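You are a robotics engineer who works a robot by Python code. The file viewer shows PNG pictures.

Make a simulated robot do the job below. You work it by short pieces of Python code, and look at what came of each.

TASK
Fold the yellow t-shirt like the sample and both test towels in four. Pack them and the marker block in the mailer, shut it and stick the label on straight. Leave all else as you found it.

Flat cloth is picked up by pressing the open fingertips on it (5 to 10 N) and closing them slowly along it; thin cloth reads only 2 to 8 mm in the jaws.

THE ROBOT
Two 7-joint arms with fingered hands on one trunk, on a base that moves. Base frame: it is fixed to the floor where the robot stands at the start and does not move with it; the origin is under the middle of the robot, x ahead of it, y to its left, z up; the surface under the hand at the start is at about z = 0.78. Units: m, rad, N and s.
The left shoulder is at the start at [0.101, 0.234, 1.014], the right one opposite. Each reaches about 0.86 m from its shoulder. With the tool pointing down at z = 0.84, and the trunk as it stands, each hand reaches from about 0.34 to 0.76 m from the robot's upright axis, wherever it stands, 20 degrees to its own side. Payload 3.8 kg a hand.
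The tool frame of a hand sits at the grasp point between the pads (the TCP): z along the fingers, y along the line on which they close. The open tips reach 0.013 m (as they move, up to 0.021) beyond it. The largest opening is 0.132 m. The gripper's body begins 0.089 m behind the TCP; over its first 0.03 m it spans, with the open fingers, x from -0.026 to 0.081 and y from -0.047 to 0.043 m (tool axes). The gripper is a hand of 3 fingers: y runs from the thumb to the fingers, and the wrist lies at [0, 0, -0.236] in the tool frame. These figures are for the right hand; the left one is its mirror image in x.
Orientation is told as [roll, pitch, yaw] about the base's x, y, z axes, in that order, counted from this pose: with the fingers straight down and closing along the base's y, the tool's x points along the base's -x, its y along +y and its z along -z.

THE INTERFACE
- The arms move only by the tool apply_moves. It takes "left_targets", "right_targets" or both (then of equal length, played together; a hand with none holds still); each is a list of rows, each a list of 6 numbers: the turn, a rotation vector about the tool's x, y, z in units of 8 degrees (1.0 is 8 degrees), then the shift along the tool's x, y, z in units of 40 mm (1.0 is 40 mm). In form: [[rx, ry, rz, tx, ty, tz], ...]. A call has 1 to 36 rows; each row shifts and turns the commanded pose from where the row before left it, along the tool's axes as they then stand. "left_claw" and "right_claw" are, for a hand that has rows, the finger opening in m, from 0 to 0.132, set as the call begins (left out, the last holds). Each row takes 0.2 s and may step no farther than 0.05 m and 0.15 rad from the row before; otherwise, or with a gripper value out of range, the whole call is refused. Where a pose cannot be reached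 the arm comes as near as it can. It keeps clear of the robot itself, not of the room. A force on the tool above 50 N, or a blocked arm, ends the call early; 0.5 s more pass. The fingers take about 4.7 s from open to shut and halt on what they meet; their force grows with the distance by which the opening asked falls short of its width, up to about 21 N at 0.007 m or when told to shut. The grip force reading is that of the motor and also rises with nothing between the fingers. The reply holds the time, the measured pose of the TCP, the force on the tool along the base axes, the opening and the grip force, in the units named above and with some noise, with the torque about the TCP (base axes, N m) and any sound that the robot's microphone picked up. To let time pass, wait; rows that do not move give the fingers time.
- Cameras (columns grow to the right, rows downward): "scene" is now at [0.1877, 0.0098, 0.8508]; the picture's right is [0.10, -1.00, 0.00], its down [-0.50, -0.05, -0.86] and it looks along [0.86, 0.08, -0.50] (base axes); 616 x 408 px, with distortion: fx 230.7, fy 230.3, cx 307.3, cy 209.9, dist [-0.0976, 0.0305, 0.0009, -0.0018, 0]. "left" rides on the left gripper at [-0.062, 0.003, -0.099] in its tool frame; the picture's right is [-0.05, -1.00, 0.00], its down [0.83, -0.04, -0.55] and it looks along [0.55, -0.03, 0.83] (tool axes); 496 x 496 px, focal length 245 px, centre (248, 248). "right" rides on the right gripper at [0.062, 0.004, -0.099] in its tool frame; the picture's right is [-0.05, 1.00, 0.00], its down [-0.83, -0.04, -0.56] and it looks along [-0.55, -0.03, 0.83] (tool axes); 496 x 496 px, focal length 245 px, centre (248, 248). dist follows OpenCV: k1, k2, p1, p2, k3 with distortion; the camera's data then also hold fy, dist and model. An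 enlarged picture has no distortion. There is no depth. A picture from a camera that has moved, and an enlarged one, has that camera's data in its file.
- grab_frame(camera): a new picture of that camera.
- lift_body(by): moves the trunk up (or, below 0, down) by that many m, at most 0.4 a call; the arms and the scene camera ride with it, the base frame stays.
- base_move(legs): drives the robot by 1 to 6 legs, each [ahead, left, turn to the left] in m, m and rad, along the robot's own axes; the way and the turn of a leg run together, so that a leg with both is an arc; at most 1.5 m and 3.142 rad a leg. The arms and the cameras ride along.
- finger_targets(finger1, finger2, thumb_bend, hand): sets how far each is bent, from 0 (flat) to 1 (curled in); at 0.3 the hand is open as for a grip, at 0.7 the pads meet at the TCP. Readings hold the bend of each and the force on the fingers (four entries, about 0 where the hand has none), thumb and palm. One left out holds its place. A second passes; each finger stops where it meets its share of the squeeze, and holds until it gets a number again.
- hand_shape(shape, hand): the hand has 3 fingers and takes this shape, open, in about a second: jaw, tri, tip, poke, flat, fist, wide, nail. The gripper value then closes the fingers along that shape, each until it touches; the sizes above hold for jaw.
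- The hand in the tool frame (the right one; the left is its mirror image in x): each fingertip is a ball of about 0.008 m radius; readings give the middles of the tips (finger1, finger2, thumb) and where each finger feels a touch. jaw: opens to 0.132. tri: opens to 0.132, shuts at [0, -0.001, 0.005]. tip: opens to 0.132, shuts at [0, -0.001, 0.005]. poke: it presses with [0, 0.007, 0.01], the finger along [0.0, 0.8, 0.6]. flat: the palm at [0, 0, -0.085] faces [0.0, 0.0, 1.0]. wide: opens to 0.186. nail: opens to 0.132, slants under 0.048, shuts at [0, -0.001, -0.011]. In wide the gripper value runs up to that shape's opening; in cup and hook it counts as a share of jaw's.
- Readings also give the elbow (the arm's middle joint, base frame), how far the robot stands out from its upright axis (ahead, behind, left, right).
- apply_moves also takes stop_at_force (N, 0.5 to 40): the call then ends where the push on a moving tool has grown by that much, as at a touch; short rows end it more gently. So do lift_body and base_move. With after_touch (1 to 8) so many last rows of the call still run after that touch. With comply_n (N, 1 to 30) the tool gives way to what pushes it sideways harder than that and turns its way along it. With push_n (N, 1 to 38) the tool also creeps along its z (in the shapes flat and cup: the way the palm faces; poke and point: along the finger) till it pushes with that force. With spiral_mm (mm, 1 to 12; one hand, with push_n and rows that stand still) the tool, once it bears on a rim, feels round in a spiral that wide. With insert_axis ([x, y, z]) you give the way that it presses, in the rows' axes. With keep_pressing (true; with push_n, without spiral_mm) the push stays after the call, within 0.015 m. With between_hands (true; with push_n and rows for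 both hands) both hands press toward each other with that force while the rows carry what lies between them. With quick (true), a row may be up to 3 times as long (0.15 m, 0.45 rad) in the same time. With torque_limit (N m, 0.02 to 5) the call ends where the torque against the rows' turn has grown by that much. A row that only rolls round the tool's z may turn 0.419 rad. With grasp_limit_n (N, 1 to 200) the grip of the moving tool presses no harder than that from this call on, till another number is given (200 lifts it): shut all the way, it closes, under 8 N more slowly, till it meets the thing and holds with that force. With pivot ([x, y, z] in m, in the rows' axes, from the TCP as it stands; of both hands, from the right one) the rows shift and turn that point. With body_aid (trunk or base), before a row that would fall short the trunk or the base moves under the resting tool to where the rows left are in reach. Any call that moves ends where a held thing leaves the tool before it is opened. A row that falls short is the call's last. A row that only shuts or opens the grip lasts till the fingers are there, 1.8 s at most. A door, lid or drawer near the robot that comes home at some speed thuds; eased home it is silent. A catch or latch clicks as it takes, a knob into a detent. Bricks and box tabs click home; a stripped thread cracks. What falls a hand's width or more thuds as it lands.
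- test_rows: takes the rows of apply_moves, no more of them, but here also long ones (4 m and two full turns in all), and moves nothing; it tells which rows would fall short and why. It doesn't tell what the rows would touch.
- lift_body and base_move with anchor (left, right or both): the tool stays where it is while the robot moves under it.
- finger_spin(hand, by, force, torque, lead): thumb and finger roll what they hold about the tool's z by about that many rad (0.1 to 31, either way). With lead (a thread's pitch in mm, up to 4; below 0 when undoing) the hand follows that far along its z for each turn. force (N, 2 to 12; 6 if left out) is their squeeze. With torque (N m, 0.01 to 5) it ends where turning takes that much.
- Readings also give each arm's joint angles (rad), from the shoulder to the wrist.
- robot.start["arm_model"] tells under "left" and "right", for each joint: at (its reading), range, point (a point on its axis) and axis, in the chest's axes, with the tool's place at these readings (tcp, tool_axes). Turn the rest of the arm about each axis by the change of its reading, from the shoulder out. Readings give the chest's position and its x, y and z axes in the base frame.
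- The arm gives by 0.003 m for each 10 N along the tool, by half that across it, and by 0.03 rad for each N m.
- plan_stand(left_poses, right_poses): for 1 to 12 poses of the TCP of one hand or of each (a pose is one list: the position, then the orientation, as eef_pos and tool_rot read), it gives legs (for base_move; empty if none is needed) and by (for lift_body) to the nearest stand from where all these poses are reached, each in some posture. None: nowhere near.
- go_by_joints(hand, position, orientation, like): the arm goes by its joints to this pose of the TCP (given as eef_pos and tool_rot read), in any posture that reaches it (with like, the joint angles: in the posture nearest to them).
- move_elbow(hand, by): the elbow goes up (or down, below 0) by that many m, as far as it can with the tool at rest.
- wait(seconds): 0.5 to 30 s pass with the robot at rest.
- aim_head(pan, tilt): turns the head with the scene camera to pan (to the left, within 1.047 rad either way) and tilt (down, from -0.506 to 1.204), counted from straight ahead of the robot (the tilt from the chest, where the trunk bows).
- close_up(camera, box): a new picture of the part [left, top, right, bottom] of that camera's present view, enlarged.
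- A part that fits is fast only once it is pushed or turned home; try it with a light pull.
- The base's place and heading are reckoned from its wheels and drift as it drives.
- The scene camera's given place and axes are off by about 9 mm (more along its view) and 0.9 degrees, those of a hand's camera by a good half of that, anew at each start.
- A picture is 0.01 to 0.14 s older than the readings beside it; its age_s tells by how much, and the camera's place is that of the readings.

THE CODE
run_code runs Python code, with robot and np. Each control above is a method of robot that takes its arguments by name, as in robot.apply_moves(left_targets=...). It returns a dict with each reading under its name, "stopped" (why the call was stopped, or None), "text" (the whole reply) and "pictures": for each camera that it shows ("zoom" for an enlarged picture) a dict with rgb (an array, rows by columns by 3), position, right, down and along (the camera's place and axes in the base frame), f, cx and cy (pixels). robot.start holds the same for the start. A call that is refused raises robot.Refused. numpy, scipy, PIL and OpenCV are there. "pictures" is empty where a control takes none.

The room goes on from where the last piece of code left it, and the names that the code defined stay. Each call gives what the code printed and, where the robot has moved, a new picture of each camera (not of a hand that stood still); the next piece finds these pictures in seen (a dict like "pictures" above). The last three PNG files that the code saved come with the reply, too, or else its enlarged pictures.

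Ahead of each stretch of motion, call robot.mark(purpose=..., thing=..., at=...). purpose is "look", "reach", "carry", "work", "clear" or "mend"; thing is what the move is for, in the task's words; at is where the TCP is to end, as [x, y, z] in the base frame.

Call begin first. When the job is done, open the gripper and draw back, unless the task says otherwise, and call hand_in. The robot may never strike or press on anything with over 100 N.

Request:
begin()

```text
The code runs in /workdir/runs/start0.
clock: 0.0
left_eef_pos: [0.5084, 0.1802, 0.901]
left_tool_rot: [-0.002, -0.007, -0.004]
left_force: [0.0, 0.0, 0.0]
left_ft_torque: [0.0, 0.0, 0.0]
left_width: 0.1319
left_gripper_force: 0.0
left_shape: jaw
left_bend: [0.3, 0.3, 0.3]
left_finger forces: [0.0, 0.0, 0.1, 0.1, 0.0, 0.0]
left_fingertips: [[-0.012, 0.0744, 0.0052], [0.0119, 0.0737, 0.005], [-0.0001, -0.0744, 0.0043]]
left_joint angles: [2.171, 1.244, -1.234, 1.824, -1.316, 1.702, -0.475]
left_elbow: [0.3482, 0.43, 1.089]
right_eef_pos: [0.5223, -0.2217, 0.8952]
right_tool_rot: [-0.004, 0.004, -0.009]
right_force: [0.0, 0.0, 0.0]
right_ft_torque: [0.0, 0.0, 0.0]
right_width: 0.1319
right_gripper_force: 0.0
right_shape: jaw
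right_bend: [0.3, 0.3, 0.3]
right_finger forces: [0.0, 0.0, 0.1, 0.0, 0.0, 0.0]
right_fingertips: [[0.0115, 0.0739, 0.0048], [-0.0115, 0.0748, 0.0049], [-0.0002, -0.0754, 0.0033]]
right_joint angles: [2.162, 1.318, -1.276, 1.775, 1.822, -1.691, -0.593]
right_elbow: [0.333, -0.447, 1.0899]
trunk travel left (down, up): [-0.307, 0.175]
robot x, y, heading: [0.0026, -0.0024, 0.001]
stands out: [0.59, 0.29, 0.5, 0.51]
chest position: [0.0541, 0.0002, 1.0081]
chest axes: [[0.8472, 0.0, -0.5313], [0.0, 1.0, 0.0], [0.5313, 0.0, 0.8472]]
head pan, tilt: [0.098, 0.529]
at 0 s; pictures: scene, right, left
```

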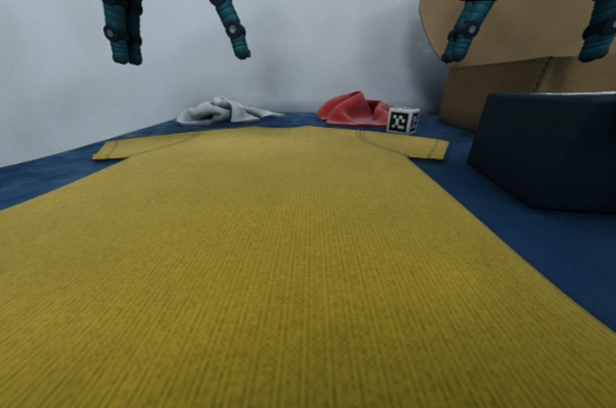

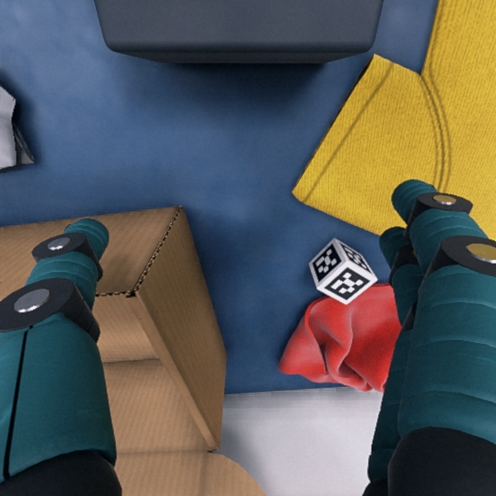

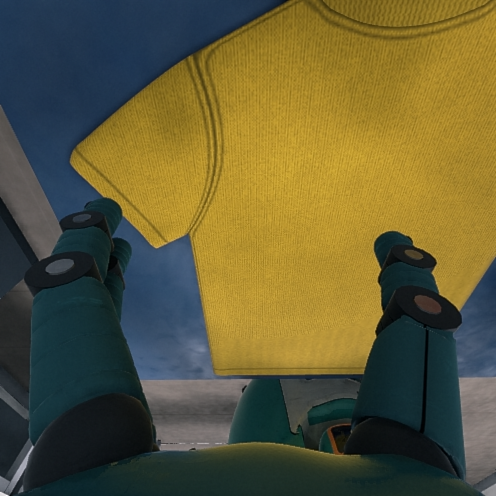

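```python
print(robot.start.keys())
for k,v in robot.start.items():
    if k not in ('pictures',): print(k, v)
for k,p in robot.start['pictures'].items():
    print(k, {a:(b if a!='rgb' else b.shape) for a,b in p.items()})
print([m for m in dir(robot) if not m.startswith('_')])
```

```text
dict_keys(['stopped', 'text', 'clock', 'left_eef_pos', 'left_tool_rot', 'left_force', 'left_ft_torque', 'left_width', 'left_gripper_force', 'left_shape', 'left_bend', 'left_finger forces', 'left_fingertips', 'left_joint angles', 'left_elbow', 'right_eef_pos', 'right_tool_rot', 'right_force', 'right_ft_torque', 'right_width', 'right_gripper_force', 'right_shape', 'right_bend', 'right_finger forces', 'right_fingertips', 'right_joint angles', 'right_elbow', 'trunk travel left (down, up)', 'robot x, y, heading', 'stands out', 'chest position', 'chest axes', 'head pan, tilt', 'pictures', 'arm_model'])
stopped None
text clock: 0.0
left_eef_pos: [0.5084, 0.1802, 0.901]
left_tool_rot: [-0.002, -0.007, -0.004]
left_force: [0.0, 0.0, 0.0]
left_ft_torque: [0.0, 0.0, 0.0]
left_width: 0.1319
left_gripper_force: 0.0
left_shape: jaw
left_bend: [0.3, 0.3, 0.3]
left_finger forces: [0.0, 0.0, 0.1, 0.1, 0.0, 0.0]
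left_fingertips: [[-0.012, 0.0744, 0.0052], [0.0119, 0.0737, 0.005], [-0.0001, -0.0744, 0.0043]]
left_joint angles: [2.171, 1.244, -1.234, 1.824, -1.316, 1.702, -0.475]
left_elbow: [0.3482, 0.43, 1.089]
right_eef_pos: [0.5223, -0.2217, 0.8952]
right_tool_rot: [-0.004, 0.004, -0.009]
right_force: [0.0, 0.0, 0.0]
right_ft_torque: [0.0, 0.0, 0.0]
right_width: 0.1319
right_gripper_force: 0.0
right_shape: jaw
right_bend: [0.3, 0.3, 0.3]
right_finger forces: [0.0, 0.0, 0.1, 0.0, 0.0, 0.0]
right_fingertips: [[0.0115, 0.0739, 0.0048], [-0.0115, 0.0748, 0.0049], [-0.0002, -0.0754, 0.0033]]
right_joint angles: [2.162, 1.318, -1.276, 1.775, 1.822, -1.691, -0.593]
right_elbow: [0.333, -0.447, 1.0899]
trunk travel left (down, up): [-0.307, 0.175]
robot x, y, heading: [0.0026, -0.0024, 0.001]
stands out: [0.59, 0.29, 0.5, 0.51]
chest position: [0.0541, 0.0002, 1.0081]
chest axes: [[0.8472, 0.0, -0.5313], [0.0, 1.0, 0.0], [0.5313, 0.0, 0.8472]]
head pan, tilt: [0.098, 0.529]
clock 0.0
left_eef_pos [0.5084, 0.1802, 0.901]
left_tool_rot [-0.002, -0.007, -0.004]
left_force [0.0, 0.0, 0.0]
left_ft_torque [0.0, 0.0, 0.0]
left_width 0.1319
left_gripper_force 0.0
left_shape jaw
left_bend [0.3, 0.3, 0.3]
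left_finger forces [0.0, 0.0, 0.1, 0.1, 0.0, 0.0]
left_fingertips [[-0.012, 0.0744, 0.0052], [0.0119, 0.0737, 0.005], [-0.0001, -0.0744, 0.0043]]
left_joint angles [2.171, 1.244, -1.234, 1.824, -1.316, 1.702, -0.475]
left_elbow [0.3482, 0.43, 1.089]
right_eef_pos [0.5223, -0.2217, 0.8952]
right_tool_rot [-0.004, 0.004, -0.009]
right_force [0.0, 0.0, 0.0]
right_ft_torque [0.0, 0.0, 0.0]
right_width 0.1319
right_gripper_force 0.0
right_shape jaw
right_bend [0.3, 0.3, 0.3]
right_finger forces [0.0, 0.0, 0.1, 0.0, 0.0, 0.0]
right_fingertips [[0.0115, 0.0739, 0.0048], [-0.0115, 0.0748, 0.0049], [-0.0002, -0.0754, 0.0033]]
right_joint angles [2.162, 1.318, -1.276, 1.775, 1.822, -1.691, -0.593]
right_elbow [0.333, -0.447, 1.0899]
trunk travel left (down, up) [-0.307, 0.175]
robot x, y, heading [0.0026, -0.0024, 0.001]
stands out [0.59, 0.29, 0.5, 0.51]
chest position [0.0541, 0.0002, 1.0081]
chest axes [[0.8472, 0.0, -0.5313], [0.0, 1.0, 0.0], [0.5313, 0.0, 0.8472]]
head pan, tilt [0.098, 0.529]
arm_model {'left': {'at': [2.17067, 1.2439, -1.23308, 1.82439, -1.31511, 1.70187, -0.47438], 'range': [[-1.15192, 2.96706], [-0.40143, 2.56563], [-2.56563, 2.56563], [0.03491, 2.51327], [-2.86234, 2.86234], [-2.00713, 2.00713], [-3.00197, 3.00197]], 'point': [[0.02, 0.1739, 0.0], [0.0368, 0.2335, 0.0305], [0.0837, 0.2988, 0.0842], [0.2061, 0.4296, 0.2247], [0.2526, 0.3594, 0.2781], [0.3149, 0.1807, 0.3498], [0.3445, 0.1805, 0.3034]], 'axis': [[0.0, -0.9553, -0.2955], [-0.5645, -0.2439, 0.7886], [-0.4842, -0.6759, -0.5557], [0.7541, -0.0003, -0.6568], [-0.308, 0.8831, -0.354], [0.7519, 0.454, 0.4781], [-0.5377, 0.0025, 0.8431]], 'slides': [False, False, False, False, False, False, False], 'tcp': [0.442, 0.1801, 0.1505], 'tool_axes': [[-0.8431, 0.0031, -0.5377], [0.004, 1.0, -0.0005], [0.5377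, -0.0025, -0.8431]]}, 'right': {'at': [2.16229, 1.31772, -1.27636, 1.77413, 1.82282, -1.69192, -0.59394], 'range': [[-1.15192, 2.96706], [-0.40143, 2.56563], [-2.56563, 2.56563], [0.03491, 2.51327], [-2.86234, 2.86234], [-2.00713, 2.00713], [-3.00197, 3.00197]], 'point': [[0.02, -0.1739, 0.0], [0.0369, -0.2335, 0.0304], [0.0791, -0.3038, 0.0817], [0.1927, -0.4474, 0.2169], [0.248, -0.3865, 0.2732], [0.3321, -0.2209, 0.3536], [0.3611, -0.2211, 0.307]], 'axis': [[0.0, -0.9553, 0.2955], [0.5576, -0.2453, -0.793], [0.4361, -0.7264, 0.5313], [-0.7386, 0.0484, 0.6724], [0.4154, 0.8182, 0.3975], [0.6983, -0.5669, 0.4371], [0.5285, -0.0036, -0.8489]], 'slides': [False, False, False, False, False, False, False], 'tcp': [0.457, -0.2217, 0.153], 'tool_axes': [[-0.8489, 0.0088, -0.5285], [0.0094, 1.0, 0.0016], [0.5285, -0.0036, -0.8489]]}}
scene {'position': array([0.1877, 0.0098, 0.8508]), 'right': array([ 0.0969, -0.9953,  0.    ]), 'down': array([-0.5021, -0.0489, -0.8634]), 'along': array([ 0.8594,  0.0837, -0.5044]), 'f': 230.7, 'cx': 307.3, 'cy': 209.9, 'fy': 230.3, 'dist': array([-0.0976,  0.0305,  0.0009, -0.0018,  0.    ]), 'model': 'radial', 'age_s': 0.051, 'rgb': (408, 616, 3)}
right {'position': array([ 0.4604, -0.2169,  0.9953]), 'right': array([ 0.0592,  0.9983, -0.003 ]), 'down': array([ 0.8317, -0.0477,  0.5531]), 'along': array([ 0.552 , -0.0352, -0.8331]), 'f': 245.2, 'cx': 248.0, 'cy': 248.0, 'age_s': 0.032, 'rgb': (496, 496, 3)}
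left {'position': array([0.5699, 0.1834, 1.0005]), 'right': array([ 0.0504, -0.9987,  0.002 ]), 'down': array([-0.8353, -0.0411,  0.5483]), 'along': array([-0.5475, -0.0293, -0.8363]), 'f': 245.2, 'cx': 248.0, 'cy': 248.0, 'age_s': 0.032, 'rgb': (496, 496, 3)}
['Refused', 'start']
at 0 s; pictures: none, as the robot has not moved
```

```python
import numpy as np, cv2, json
from PIL import Image
from scipy.spatial.transform import Rotation as Rot
np.set_printoptions(precision=4, suppress=True)
def save(p, name, scale=1):
    im = p['rgb'] if isinstance(p, dict) else p
    im = Image.fromarray(np.asarray(im).astype(np.uint8))
    if scale!=1: im = im.resize((int(im.width*scale), int(im.height*scale)), Image.LANCZOS)
    im.save(name)
def ray(p,u,v):
    fy=p.get('fy',p['f'])
    if 'dist' in p and p.get('dist') is not None:
        K=np.array([[p['f'],0,p['cx']],[0,fy,p['cy']],[0,0,1.]])
        x,y=cv2.undistortPointsIter(np.array([[[u,v]]],float),K,np.array(p['dist'],float),None,None,(3,50,1e-9))[0,0]
    else:
        x=(u-p['cx'])/p['f']; y=(v-p['cy'])/fy
    d=np.array(p['along'])+x*np.array(p['right'])+y*np.array(p['down'])
    return np.array(p['position']), d/np.linalg.norm(d)
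def hit(p,u,v,z=0.78):
    o,d=ray(p,u,v); t=(z-o[2])/d[2]; return o+t*d
def proj(p,P):
    P=np.atleast_2d(np.array(P,float))-np.array(p['position'])
    X=P@np.array(p['right']);Y=P@np.array(p['down']);Z=P@np.array(p['along'])
    Z=np.where(Z<1e-4,1e-4,Z)
    x=X/Z;y=Y/Z
    if p.get('dist') is not None:
        k1,k2,p1,p2,k3=p['dist']; r2=x*x+y*y
        bad=r2>3.2
        rad=1+k1*r2+k2*r2*r2+k3*r2**3
        x,y=x*rad+2*p1*x*y+p2*(r2+2*x*x), y*rad+p1*(r2+2*y*y)+2*p2*x*y
        x=np.where(bad,1e4,x)
    return np.stack([p['cx']+p['f']*x,p['cy']+p.get('fy',p['f'])*y],-1)
def tri(obs):
    A=np.zeros((3,3));b=np.zeros(3)
    for p,u,v in obs:
        o,d=ray(p,u,v);M=np.eye(3)-np.outer(d,d);A+=M;b+=M@o
    X=np.linalg.solve(A,b)
    return X,[float(np.linalg.norm(proj(p,X)[0]-[u,v])) for p,u,v in obs]
def ortho(p,x0,x1,y0,y1,z=0.78,res=0.001,grid=0.05,name=None):
    # up = +x, left = +y
    xs=np.arange(x1,x0,-res);ys=np.arange(y1,y0,-res)
    X,Y=np.meshgrid(xs,ys,indexing='ij')
    uv=proj(p,np.stack([X.ravel(),Y.ravel(),np.full(X.size,z)],-1)).reshape(X.shape+(2,)).astype(np.float32)
    im=cv2.remap(np.ascontiguousarray(p['rgb']).astype(np.uint8),uv[...,0],uv[...,1],cv2.INTER_CUBIC)
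    if grid:
        ov=im.copy()
        for gx in np.arange(np.ceil(x0/grid)*grid,x1,grid):
            r=int(round((x1-gx)/res));cv2.line(ov,(0,r),(im.shape[1],r),(255,255,255),1)
        for gy in np.arange(np.ceil(y0/grid)*grid,y1,grid):
            c=int(round((y1-gy)/res));cv2.line(ov,(c,0),(c,im.shape[0]),(255,255,255),1)
        im=cv2.addWeighted(im,0.75,ov,0.25,0)
        for gx in np.arange(np.ceil(x0/grid)*grid,x1,grid):
            r=int(round((x1-gx)/res));cv2.putText(im,'%.2f'%gx,(2,r-2),0,0.38,(0,255,0),1)
        for gy in np.arange(np.ceil(y0/grid)*grid,y1,grid):
            c=int(round((y1-gy)/res));cv2.putText(im,'%.2f'%gy,(c+1,12),0,0.35,(0,255,255),1)
    if name: save(im,name)
    return im
S0=robot.start['pictures']
robot.mark(purpose='look',thing='work table',at=[0.52,-0.22,1.07])
r=robot.lift_body(by=0.17)
print(r['text'])
P1={c:robot.grab_frame(camera=c)['pictures'][c] for c in ['scene','left','right']}
save(P1['scene'],'a.png',2)
r=robot.aim_head(pan=-0.75,tilt=0.55)
print(r['text'])
```

```text
clock: 2.8
left_eef_pos: [0.5098, 0.1801, 1.0687]
left_tool_rot: [-0.003, -0.001, -0.005]
left_force: [0.5, 0.4, 0.6]
left_ft_torque: [-0.08, 0.09, 0.0]
left_width: 0.1319
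left_gripper_force: 0.1
left_shape: jaw
left_bend: [0.3, 0.3, 0.3]
left_finger forces: [0.1, 0.0, 0.0, 0.0, 0.1, 0.0]
left_fingertips: [[-0.012, 0.0744, 0.0052], [0.0119, 0.0737, 0.005], [-0.0001, -0.0744, 0.0043]]
left_joint angles: [1.641, 0.951, -1.075, 1.501, -1.468, 1.782, -0.654]
left_elbow: [0.3089, 0.3942, 1.2391]
right_eef_pos: [0.5235, -0.2216, 1.0633]
right_tool_rot: [-0.004, 0.005, -0.007]
right_force: [0.3, 0.3, -0.4]
right_ft_torque: [-0.04, 0.04, 0.0]
right_width: 0.1319
right_gripper_force: 0.0
right_shape: jaw
right_bend: [0.3, 0.3, 0.3]
right_finger forces: [0.0, 0.0, 0.0, 0.0, 0.0, 0.1]
right_fingertips: [[0.0115, 0.0739, 0.0048], [-0.0115, 0.0748, 0.0049], [-0.0002, -0.0754, 0.0033]]
right_joint angles: [1.511, 0.944, -0.888, 1.435, 1.545, -1.895, -0.759]
right_elbow: [0.3058, -0.4041, 1.207]
trunk travel left (down, up): [-0.477, 0.005]
robot x, y, heading: [0.0028, -0.0024, 0.001]
stands out: [0.6, 0.28, 0.47, 0.48]
chest position: [-0.0125, 0.0, 1.1803]
chest axes: [[0.9896, 0.0, -0.1439], [0.0, 1.0, 0.0], [0.1439, 0.0, 0.9896]]
head pan, tilt: [0.098, 0.529]
clock: 4.3
left_eef_pos: [0.5081, 0.1802, 1.0701]
left_tool_rot: [-0.004, -0.005, -0.004]
left_force: [-0.1, -0.1, 0.2]
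left_ft_torque: [0.03, -0.01, 0.0]
left_width: 0.1319
left_gripper_force: 0.1
left_shape: jaw
left_bend: [0.3, 0.3, 0.3]
left_finger forces: [0.0, 0.0, 0.0, 0.0, 0.0, 0.0]
left_fingertips: [[-0.012, 0.0744, 0.0052], [0.0119, 0.0737, 0.005], [-0.0001, -0.0744, 0.0043]]
left_joint angles: [1.641, 0.953, -1.075, 1.503, -1.468, 1.782, -0.653]
left_elbow: [0.3081, 0.3939, 1.2392]
right_eef_pos: [0.5224, -0.2218, 1.0644]
right_tool_rot: [-0.004, 0.002, -0.009]
right_force: [0.0, 0.0, -0.2]
right_ft_torque: [0.0, -0.01, 0.0]
right_width: 0.1319
right_gripper_force: 0.0
right_shape: jaw
right_bend: [0.3, 0.3, 0.3]
right_finger forces: [0.0, 0.1, 0.1, 0.0, 0.0, 0.0]
right_fingertips: [[0.0115, 0.0739, 0.0048], [-0.0115, 0.0748, 0.0049], [-0.0002, -0.0754, 0.0033]]
right_joint angles: [1.511, 0.946, -0.888, 1.436, 1.545, -1.895, -0.757]
right_elbow: [0.3059, -0.405, 1.2082]
trunk travel left (down, up): [-0.477, 0.005]
robot x, y, heading: [0.0026, -0.0024, 0.001]
stands out: [0.6, 0.28, 0.47, 0.48]
chest position: [-0.0136, -0.0, 1.1802]
chest axes: [[0.9897, 0.0, -0.143], [0.0, 1.0, 0.0], [0.143, 0.0, 0.9897]]
head pan, tilt: [-0.75, 0.548]
at 4 s; pictures: scene, right, left, a.png
```

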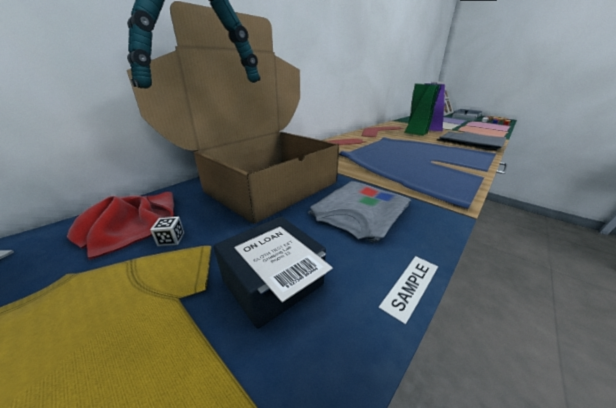

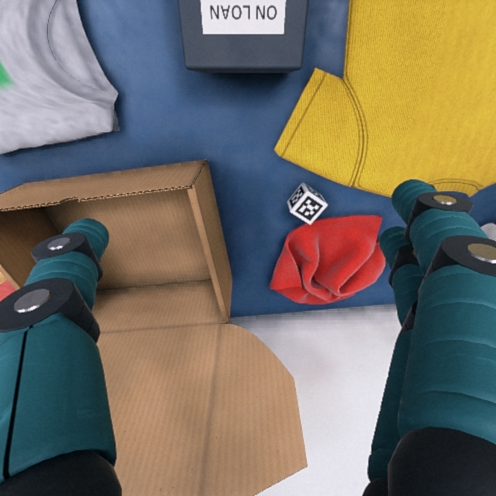

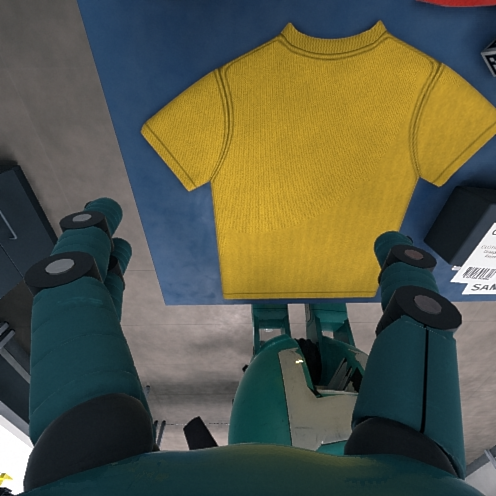

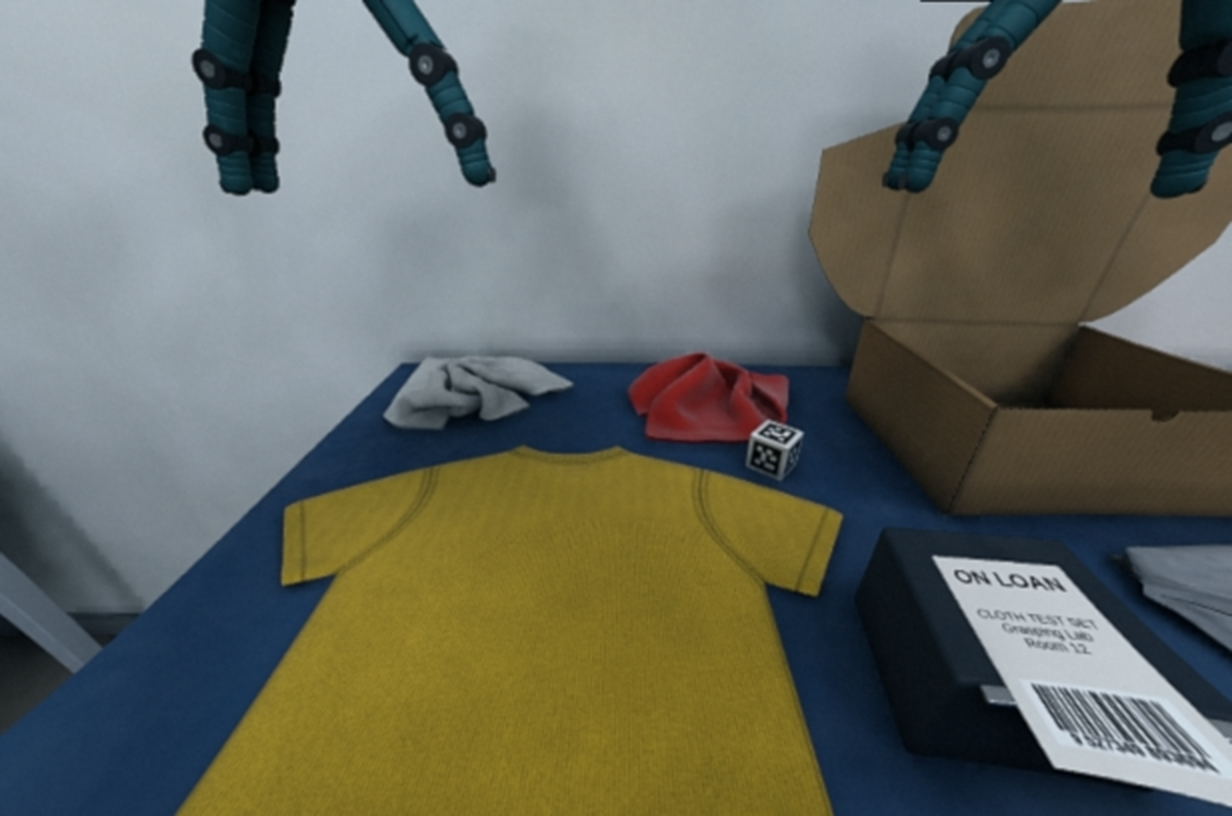

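```python
P2=dict(seen)
print(P2['scene']['position'],P2['scene']['along'])
z=robot.close_up(camera='scene',box=[295,160,425,250])['pictures']['zoom'];Zs=z;save(z,'a.png')
print({a:(b if a!='rgb' else b.shape) for a,b in z.items()})
z=robot.close_up(camera='scene',box=[110,0,360,230])['pictures']['zoom'];Zb=z;save(z,'b.png')
z=robot.close_up(camera='scene',box=[200,205,350,335])['pictures']['zoom'];Zl=z;save(z,'c.png')
```

```text
[ 0.1818 -0.0688  1.0535] [ 0.6236 -0.5822 -0.5217]
{'position': array([ 0.1818, -0.0688,  1.0535]), 'right': array([-0.6824, -0.7309,  0.    ]), 'down': array([-0.3813,  0.356 , -0.8531]), 'along': array([ 0.6236, -0.5822, -0.5217]), 'f': 1019.2, 'cx': 66.6, 'cy': 228.0, 'age_s': 0.02, 'rgb': (411, 616, 3)}
at 4 s; pictures: a.png, b.png, c.png
```

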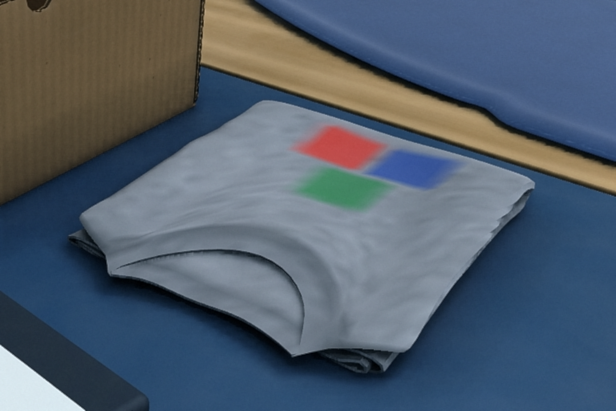

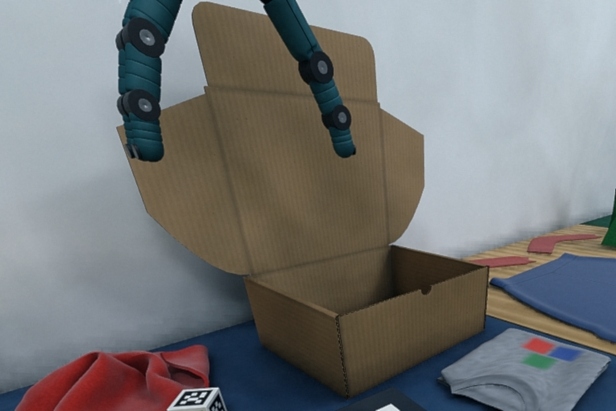

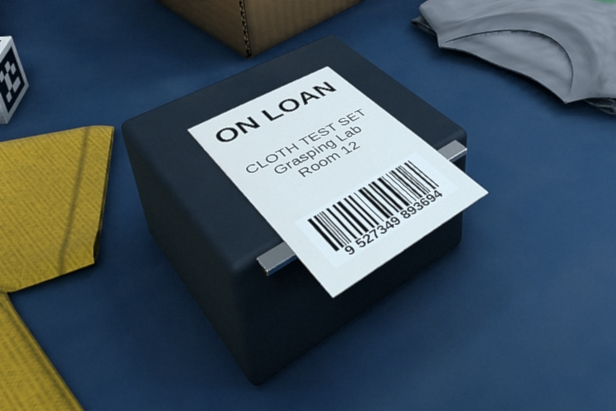

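```python
ortho(P2['left'],0.1,0.85,-0.35,0.55,name='a.png');
ortho(P2['scene'],0.1,0.9,-0.9,0.1,name='b.png');
ortho(P2['right'],0.3,0.95,-0.75,0.25,name='c.png');
```

```text
at 4 s; pictures: a.png, b.png, c.png
```

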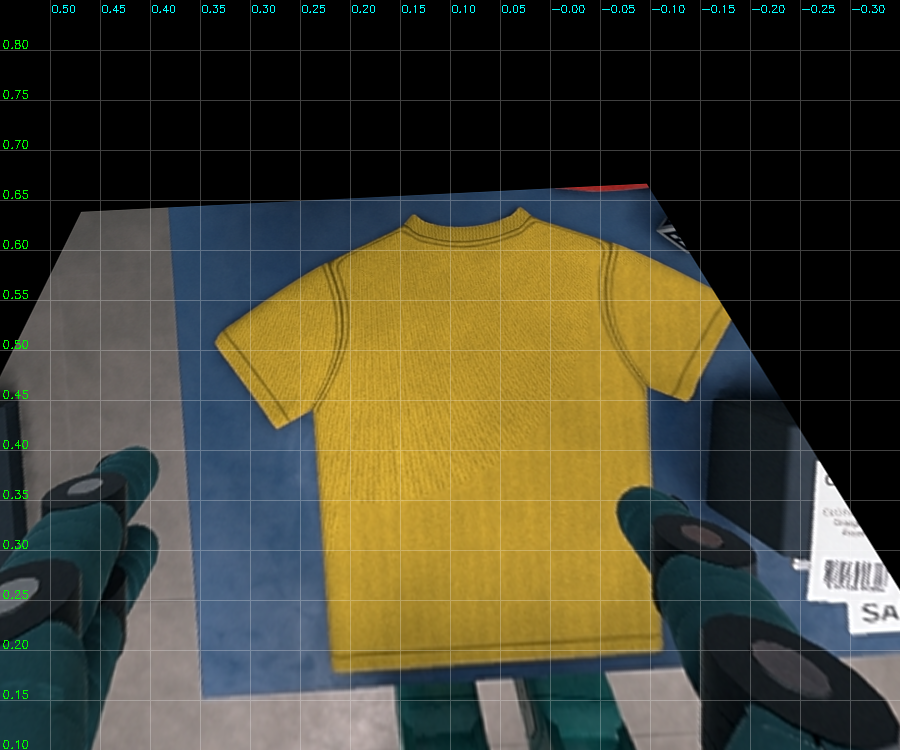

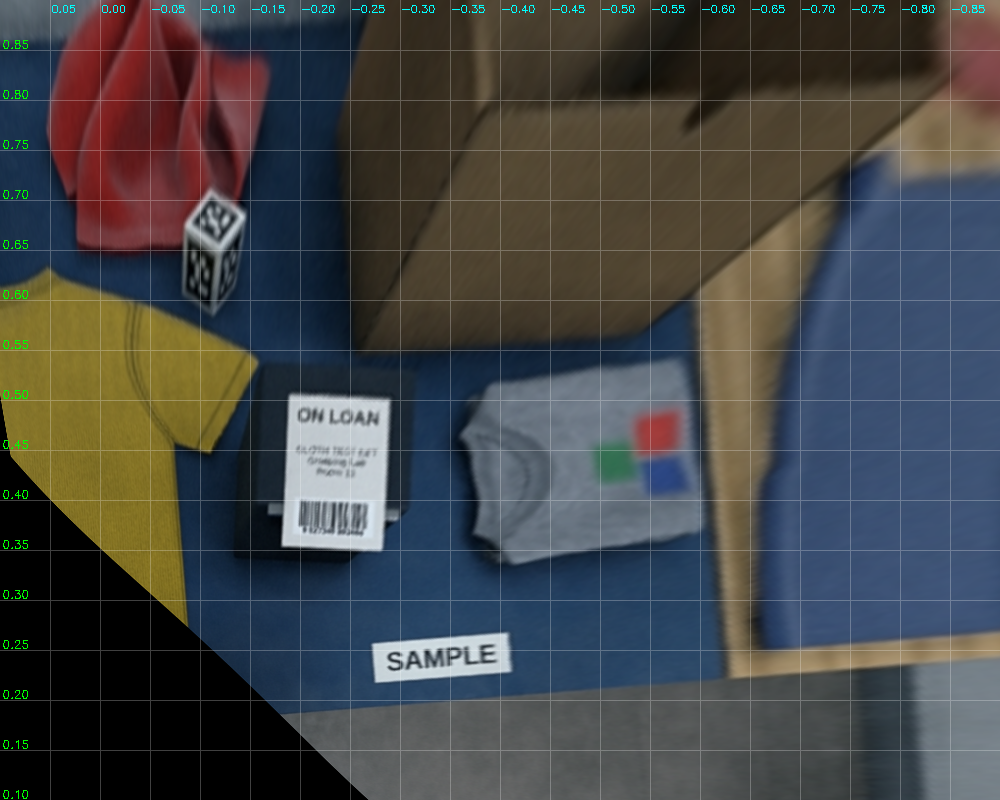

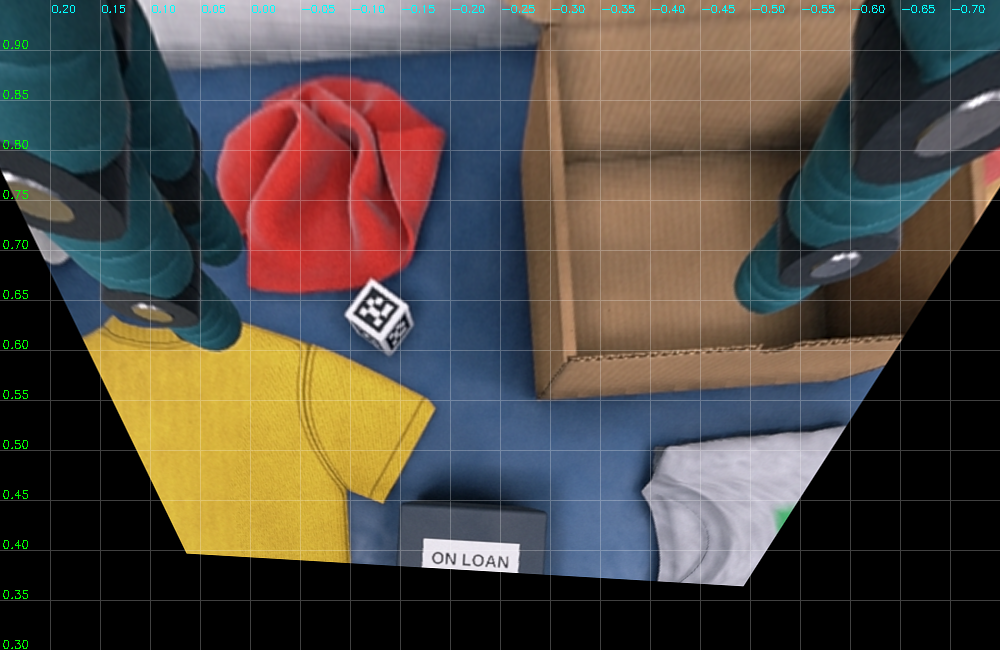

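```python
z=robot.close_up(camera='right',box=[250,170,410,330])['pictures']['zoom'];Zr=z;save(z,'a.png',1.5)
z=robot.close_up(camera='right',box=[0,0,160,160])['pictures']['zoom'];Zs2=z;save(z,'b.png',1.5)
z=robot.close_up(camera='right',box=[0,140,260,400])['pictures']['zoom'];Zb2=z;save(z,'c.png',1.5)
```

```text
at 4 s; pictures: a.png, b.png, c.png
```

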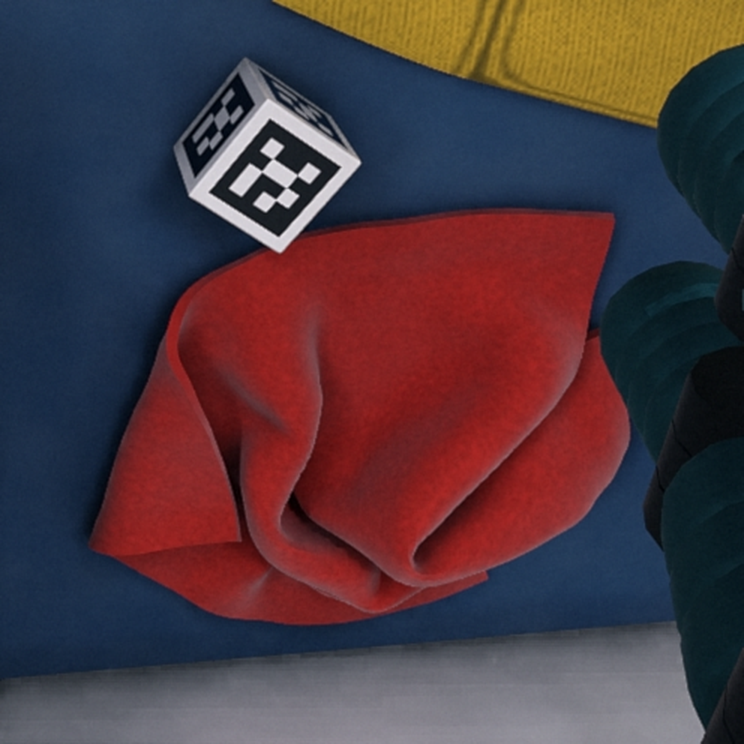

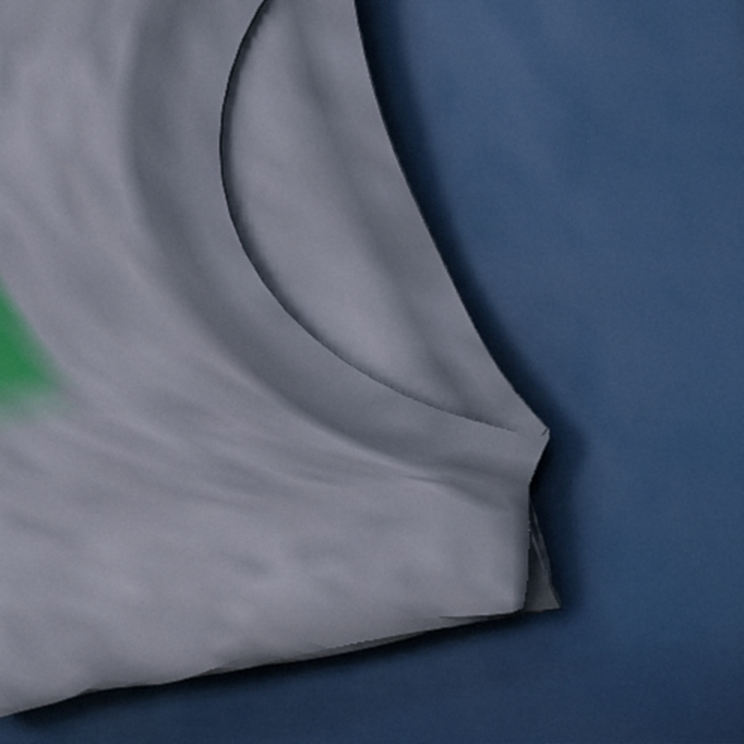

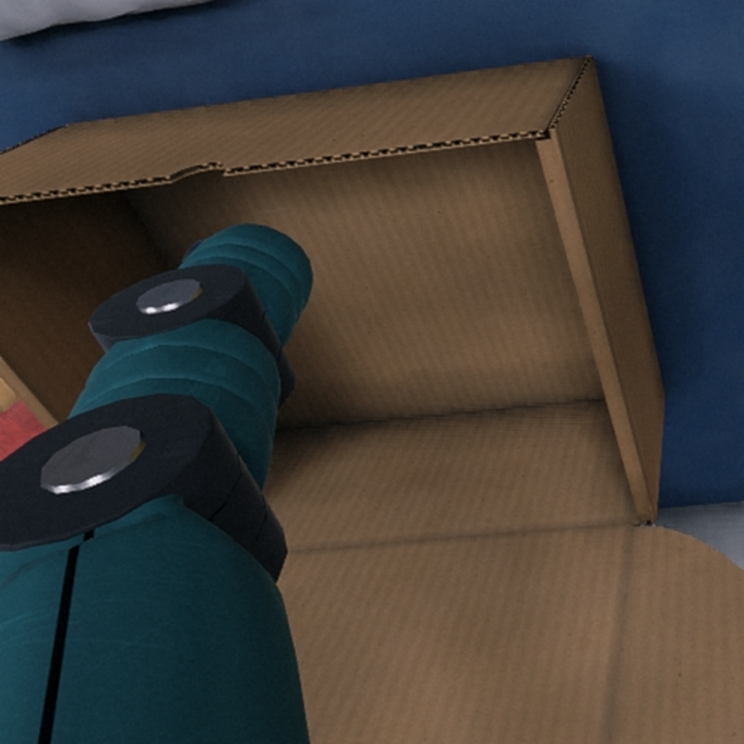

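```python
R0=np.diag([-1.,1,-1])
def Rof(rpy): return Rot.from_euler('xyz',rpy).as_matrix()@R0
def rpyof(R): return Rot.from_matrix(R@R0.T).as_euler('xyz')
ST=dict(r)
def upd(r):
    global ST
    for k,v in r.items():
        if k not in('pictures','text'): ST[k]=v
    return r
def pose(h): return np.array(ST[h+'_eef_pos'],float),Rof(ST[h+'_tool_rot'])
def brief(r=None):
    r=r or ST
    s='t=%.1f stop=%s base=%s chest=%s'%(r['clock'],r.get('stopped'),r['robot x, y, heading'],r['chest position'])
    for h in('left','right'):
        s+='\n %s p=%s rpy=%s F=%s w=%s g=%s ff=%s q=%s'%(h[0],r[h+'_eef_pos'],np.round(np.degrees(r[h+'_tool_rot']),1),r[h+'_force'],r[h+'_width'],r[h+'_gripper_force'],r[h+'_finger forces'],r[h+'_joint angles'])
    print(s)
# yellow mask corner extraction
def ymask(p):
    hsv=cv2.cvtColor(np.ascontiguousarray(p['rgb']).astype(np.uint8),cv2.COLOR_RGB2HSV)
    return ((hsv[...,0]>17)&(hsv[...,0]<35)&(hsv[...,1]>130)&(hsv[...,2]>50)).astype(np.uint8)
def poly(p,eps=2.5):
    m=ymask(p);m=cv2.morphologyEx(m,cv2.MORPH_CLOSE,np.ones((3,3),np.uint8))
    c=max(cv2.findContours(m,cv2.RETR_EXTERNAL,cv2.CHAIN_APPROX_NONE)[0],key=cv2.contourArea)
    return cv2.approxPolyDP(c,eps,True)[:,0]
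for n,p in [('L0',S0['left']),('L2',P2['left']),('R0',S0['right']),('R2',P2['right']),('S1',P1['scene']),('S2',P2['scene']),('S0',S0['scene'])]:
    print(n,p['position'])
    for u,v in poly(p): print('   ',u,v,hit(p,u,v,0.784)[:2])
```

```text
L0 [0.5699 0.1834 1.0005]
    495 0 [0.6242 0.0285]
    287 0 [0.6174 0.1606]
    171 68 [0.5786 0.2383]
    74 150 [0.5188 0.3259]
    71 162 [0.5088 0.3318]
    103 195 [0.48   0.3125]
    115 201 [0.4746 0.3029]
    122 213 [0.4625 0.2992]
    153 245 [0.427  0.2753]
    158 246 [0.426  0.2703]
    185 233 [0.4432 0.2406]
    190 235 [0.4411 0.2357]
    216 373 [0.1891 0.2145]
    364 371 [ 0.2057 -0.0184]
    376 338 [ 0.2872 -0.0098]
    375 330 [ 0.304  -0.0027]
    383 314 [ 0.3355 -0.0024]
    378 283 [0.3869 0.0219]
    381 268 [0.4088 0.0261]
    374 253 [0.4284 0.0407]
    374 242 [0.4421 0.0453]
    387 231 [0.4556 0.0365]
    404 233 [0.4542 0.0183]
    415 247 [ 0.4381 -0.    ]
    435 259 [ 0.4239 -0.0285]
    432 270 [ 0.4088 -0.0322]
    440 295 [ 0.3716 -0.0597]
    457 309 [ 0.349  -0.0928]
    495 256 [ 0.4309 -0.0915]
L2 [0.5699 0.1836 1.1698]
    495 108 [ 0.562  -0.1573]
    453 71 [ 0.5994 -0.0786]
    393 37 [0.6283 0.0106]
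    380 22 [0.6407 0.0309]
    369 31 [0.6322 0.0412]
    337 40 [0.6222 0.0773]
    308 37 [0.6232 0.1129]
    288 24 [0.6336 0.1385]
    272 40 [0.6183 0.1559]
    195 83 [0.5704 0.2518]
    145 123 [0.5199 0.3254]
    142 132 [0.508  0.3317]
    188 189 [0.4262 0.2731]
    207 180 [0.4426 0.2416]
    211 182 [0.4396 0.2354]
    225 297 [0.1867 0.2136]
    364 296 [ 0.2037 -0.0872]
    374 294 [ 0.2105 -0.1069]
    381 270 [ 0.276  -0.0991]
    373 254 [ 0.3137 -0.0702]
    374 241 [ 0.3427 -0.0624]
    384 231 [ 0.3645 -0.0734]
    398 229 [ 0.3697 -0.0971]
    417 177 [ 0.4635 -0.091 ]
    442 184 [ 0.4543 -0.1362]
    495 133 [ 0.5315 -0.1763]
R0 [ 0.4604 -0.2169  0.9953]
    438 0 [ 0.4235 -0.0977]
    422 72 [ 0.4599 -0.0956]
    417 74 [ 0.4608 -0.0987]
    373 56 [ 0.4489 -0.1317]
    293 192 [ 0.5425 -0.1819]
    308 204 [ 0.5549 -0.1676]
    381 234 [ 0.5913 -0.0927]
    391 227 [ 0.5838 -0.0849]
    406 227 [ 0.5847 -0.0703]
    407 224 [ 0.5814 -0.0703]
    392 207 [ 0.5624 -0.0895]
    391 195 [ 0.5505 -0.0935]
    406 179 [ 0.5364 -0.0843]
    419 178 [ 0.5361 -0.0734]
    437 188 [ 0.5462 -0.0545]
    441 194 [ 0.5521 -0.0489]
    438 198 [ 0.5558 -0.0502]
    451 199 [ 0.5575 -0.038 ]
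    449 196 [ 0.5545 -0.041 ]
    454 195 [ 0.5537 -0.0369]
    468 200 [ 0.5594 -0.0222]
    472 204 [ 0.5636 -0.0168]
    470 214 [ 0.5739 -0.0142]
    495 241 [0.6062 0.0241]
    495 0 [ 0.4256 -0.0627]
R2 [ 0.4603 -0.2172  1.1645]
    350 0 [ 0.3885 -0.1002]
    344 76 [ 0.4582 -0.0959]
    340 79 [ 0.461  -0.1005]
    317 69 [ 0.4489 -0.1308]
    313 71 [ 0.4507 -0.1356]
    276 151 [ 0.5439 -0.1816]
    339 182 [ 0.5963 -0.0821]
    387 195 [ 0.6226 -0.001 ]
    408 178 [0.5961 0.0246]
    425 180 [0.6008 0.0522]
    440 190 [0.6189 0.0818]
    456 189 [0.6186 0.1067]
    468 194 [0.6284 0.1296]
    495 182 [0.6104 0.1633]
    495 0 [0.398  0.0607]
S1 [0.2103 0.0098 1.0553]
    419 258 [ 0.5243 -0.1563]
    385 245 [ 0.5562 -0.1024]
    309 225 [0.6093 0.0451]
    298 228 [0.5962 0.0666]
    260 225 [0.5992 0.1475]
    146 253 [0.4882 0.3321]
    143 257 [0.4776 0.3301]
    142 290 [0.4093 0.2793]
    167 286 [0.4217 0.2453]
    168 290 [0.4147 0.2391]
    89 407 [0.2726 0.2289]
    414 407 [ 0.3032 -0.086 ]
    381 292 [ 0.4443 -0.0761]
    385 290 [ 0.4485 -0.0828]
    407 296 [ 0.4395 -0.1131]
S2 [ 0.1818 -0.0688  1.0535]
    209 248 [ 0.5283 -0.1521]
    161 254 [ 0.5705 -0.081 ]
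    66 276 [0.6193 0.0511]
    37 294 [0.6017 0.0817]
    0 308 [0.6028 0.1132]
    0 407 [0.4405 0.0872]
    255 407 [ 0.2732 -0.0861]
    178 301 [ 0.4487 -0.072 ]
    180 296 [ 0.4556 -0.077 ]
    205 288 [ 0.4456 -0.1102]
S0 [0.1877 0.0098 0.8508]
    615 334 [ 0.2352 -0.0816]
    558 292 [ 0.2499 -0.0791]
    403 158 [ 0.4103 -0.062 ]
    404 155 [ 0.4209 -0.0659]
    441 158 [ 0.417  -0.1021]
    441 142 [ 0.4881 -0.1313]
    442 146 [ 0.4672 -0.1239]
    436 149 [ 0.4515 -0.1105]
    437 154 [ 0.4309 -0.1035]
    427 154 [ 0.4289 -0.0922]
    429 144 [ 0.4738 -0.1107]
    434 142 [ 0.486  -0.1215]
    367 133 [ 0.5228 -0.0418]
    379 142 [ 0.4719 -0.0495]
    374 148 [ 0.4429 -0.039 ]
    374 144 [ 0.461  -0.0418]
    366 146 [ 0.4502 -0.0311]
    357 142 [ 0.4675 -0.0226]
    352 132 [ 0.5261 -0.021 ]
    340 131 [ 0.5305 -0.0042]
    341 136 [ 0.4976 -0.0045]
    332 136 [0.4959 0.0073]
    330 141 [0.468  0.0096]
    317 141 [0.4662 0.0252]
    315 132 [0.5188 0.0311]
    310 141 [0.4653 0.0335]
    301 138 [0.4799 0.0462]
    294 142 [0.4585 0.0519]
    289 139 [0.4732 0.0604]
    271 143 [0.4517 0.078 ]
    269 148 [0.43  0.075]
    264 144 [0.4466 0.085 ]
    254 144 [0.446  0.0967]
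    250 148 [0.4287 0.0959]
    236 145 [0.4406 0.1164]
    234 150 [0.4201 0.1108]
    226 147 [0.4316 0.1247]
    225 151 [0.4159 0.1191]
    221 147 [0.4315 0.1305]
    218 152 [0.412  0.1252]
    198 149 [0.4227 0.1536]
    197 153 [0.4077 0.1465]
    181 154 [0.4037 0.1625]
    173 160 [0.3843 0.1589]
    168 159 [0.3871 0.1663]
    171 153 [0.407  0.1762]
    162 160 [0.3839 0.1706]
    143 162 [0.3774 0.1866]
    142 158 [0.3895 0.1974]
    0 213 [0.2804 0.2044]
    0 407 [0.2025 0.0841]
    615 407 [ 0.2164 -0.061 ]
at 4 s; pictures: none, as the robot has not moved
```

```python
from scipy.optimize import least_squares
def corr(p,x):
    q=dict(p);Rc=np.stack([p['right'],p['down'],p['along']],1)
    Rn=Rc@Rot.from_rotvec(x[:3]).as_matrix()
    q['right'],q['down'],q['along']=Rn[:,0],Rn[:,1],Rn[:,2]
    q['position']=np.array(p['position'])+Rc@x[3:6]
    return q
zs=0.784
obs=[]
for P,uv in [((0.508,0.333,zs),(285,506)),((0.423,0.274,zs),(282,585)),((0.441,0.2356,zs),(335,573)),((0.635,0.1375,zs),(524,445)),((0.642,0.030,zs),(618,447)),((0.5435,-0.183,zs),(842,514)),((0.449,-0.136,zs),(817,596)),((0.462,-0.095,zs),(767,582))]:
    obs.append((P1['scene'],P,(uv[0]/2-.25,uv[1]/2-.25)))
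for P,uv in [((0.642,0.030,zs),(66,274.5)),((0.5435,-0.183,zs),(211,246.5)),((0.449,-0.136,zs),(205.5,290)),((0.462,-0.095,zs),(178.5,298))]:
    obs.append((P2['scene'],P,uv))
for h,uvs in (('left',[(237,178),(266,178),(476,170)]),('right',[(915,177),(897,177),(1176,182)])):
    p,R=pose(h);tips=[p+R@np.array(t) for t in ST[h+'_fingertips']]
    t2=sorted(tips[:2],key=lambda t:t[0])
    for P,uv in zip([t2[0],t2[1],tips[2]],uvs): obs.append((P1['scene'],P,(uv[0]/2-.25,uv[1]/2-.25)))
p,R=pose('right');obs.append((P2['scene'],p+R@np.array(ST['right_fingertips'][2]),(252,74.5)))
def res(x): return np.concatenate([proj(corr(p,x),P)[0]-uv for p,P,uv in obs]+[x[:3]/0.03,x[3:]/0.02])
o=least_squares(res,np.zeros(6));XS=o.x
print(np.degrees(XS[:3]),XS[3:],res(XS)[:-6].reshape(-1,2).round(1))
def SC(p): return corr(p,XS)
ortho(SC(P1['scene']),0.25,0.95,-0.4,0.45,name='a.png');
ortho(SC(P2['scene']),0.1,0.9,-0.9,0.1,name='b.png');
AM=robot.start['arm_model']
def fk(h,q,st=None,pts=False):
    st=st or ST;m=AM[h];R=np.eye(3);t=np.zeros(3);P=[]
    for i in range(7):
        a=np.array(m['axis'][i]);a=a/np.linalg.norm(a);p=np.array(m['point'][i])
        P.append(R@p+t)
        Ri=Rot.from_rotvec(a*(q[i]-m['at'][i])).as_matrix()
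        t=t+R@(p-Ri@p);R=R@Ri
    C=np.array(st['chest axes']).T;c=np.array(st['chest position'])
    pos=C@(R@np.array(m['tcp'])+t)+c;Rt=C@R@np.array(m['tool_axes']).T
    if pts: return pos,Rt,[C@p+c for p in P]
    return pos,Rt
for h in('left','right'):
    a=fk(h,ST[h+'_joint angles'],pts=True);print(a[0],rpyof(a[1]),ST[h+'_eef_pos'],np.array(a[2]))
```

```text
[0.8018 0.6117 0.404 ] [ 0.0124 -0.0084  0.001 ] [[ 0.4  2.4]
 [-1.2  1.6]
 [ 1.6  1. ]
 [-1.2  1.4]
 [ 0.4  0.9]
 [ 0.9  1.9]
 [ 2.8  2.3]
 [-1.4  1.3]
 [ 3.7 -1.9]
 [ 1.  -1.2]
 [ 4.1 -2.4]
 [ 1.1 -0.9]
 [-2.5 -2.5]
 [-2.5 -2.8]
 [-1.9 -4.4]
 [-0.7  1.8]
 [-1.4  1.3]
 [-1.5 -0.5]
 [ 1.3  3. ]]
[0.5085 0.1798 1.0699] [-0.0035 -0.0059 -0.0046] [0.5081, 0.1802, 1.0701] [[0.0062 0.1739 1.1773]
 [0.0293 0.2365 1.1951]
 [0.1084 0.291  1.2063]
 [0.3087 0.3941 1.2389]
 [0.3878 0.3382 1.2625]
 [0.5071 0.1807 1.3062]
 [0.5074 0.1804 1.2512]]
[ 0.5225 -0.2217  1.0641] [-0.0017  0.0031 -0.0093] [0.5224, -0.2218, 1.0644] [[ 0.0062 -0.1739  1.1773]
 [ 0.029  -0.2372  1.1926]
 [ 0.1071 -0.2943  1.1942]
 [ 0.3058 -0.4044  1.2074]
 [ 0.39   -0.3597  1.2366]
 [ 0.5232 -0.2214  1.3004]
 [ 0.523  -0.2215  1.2455]]
at 4 s; pictures: a.png, b.png
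```

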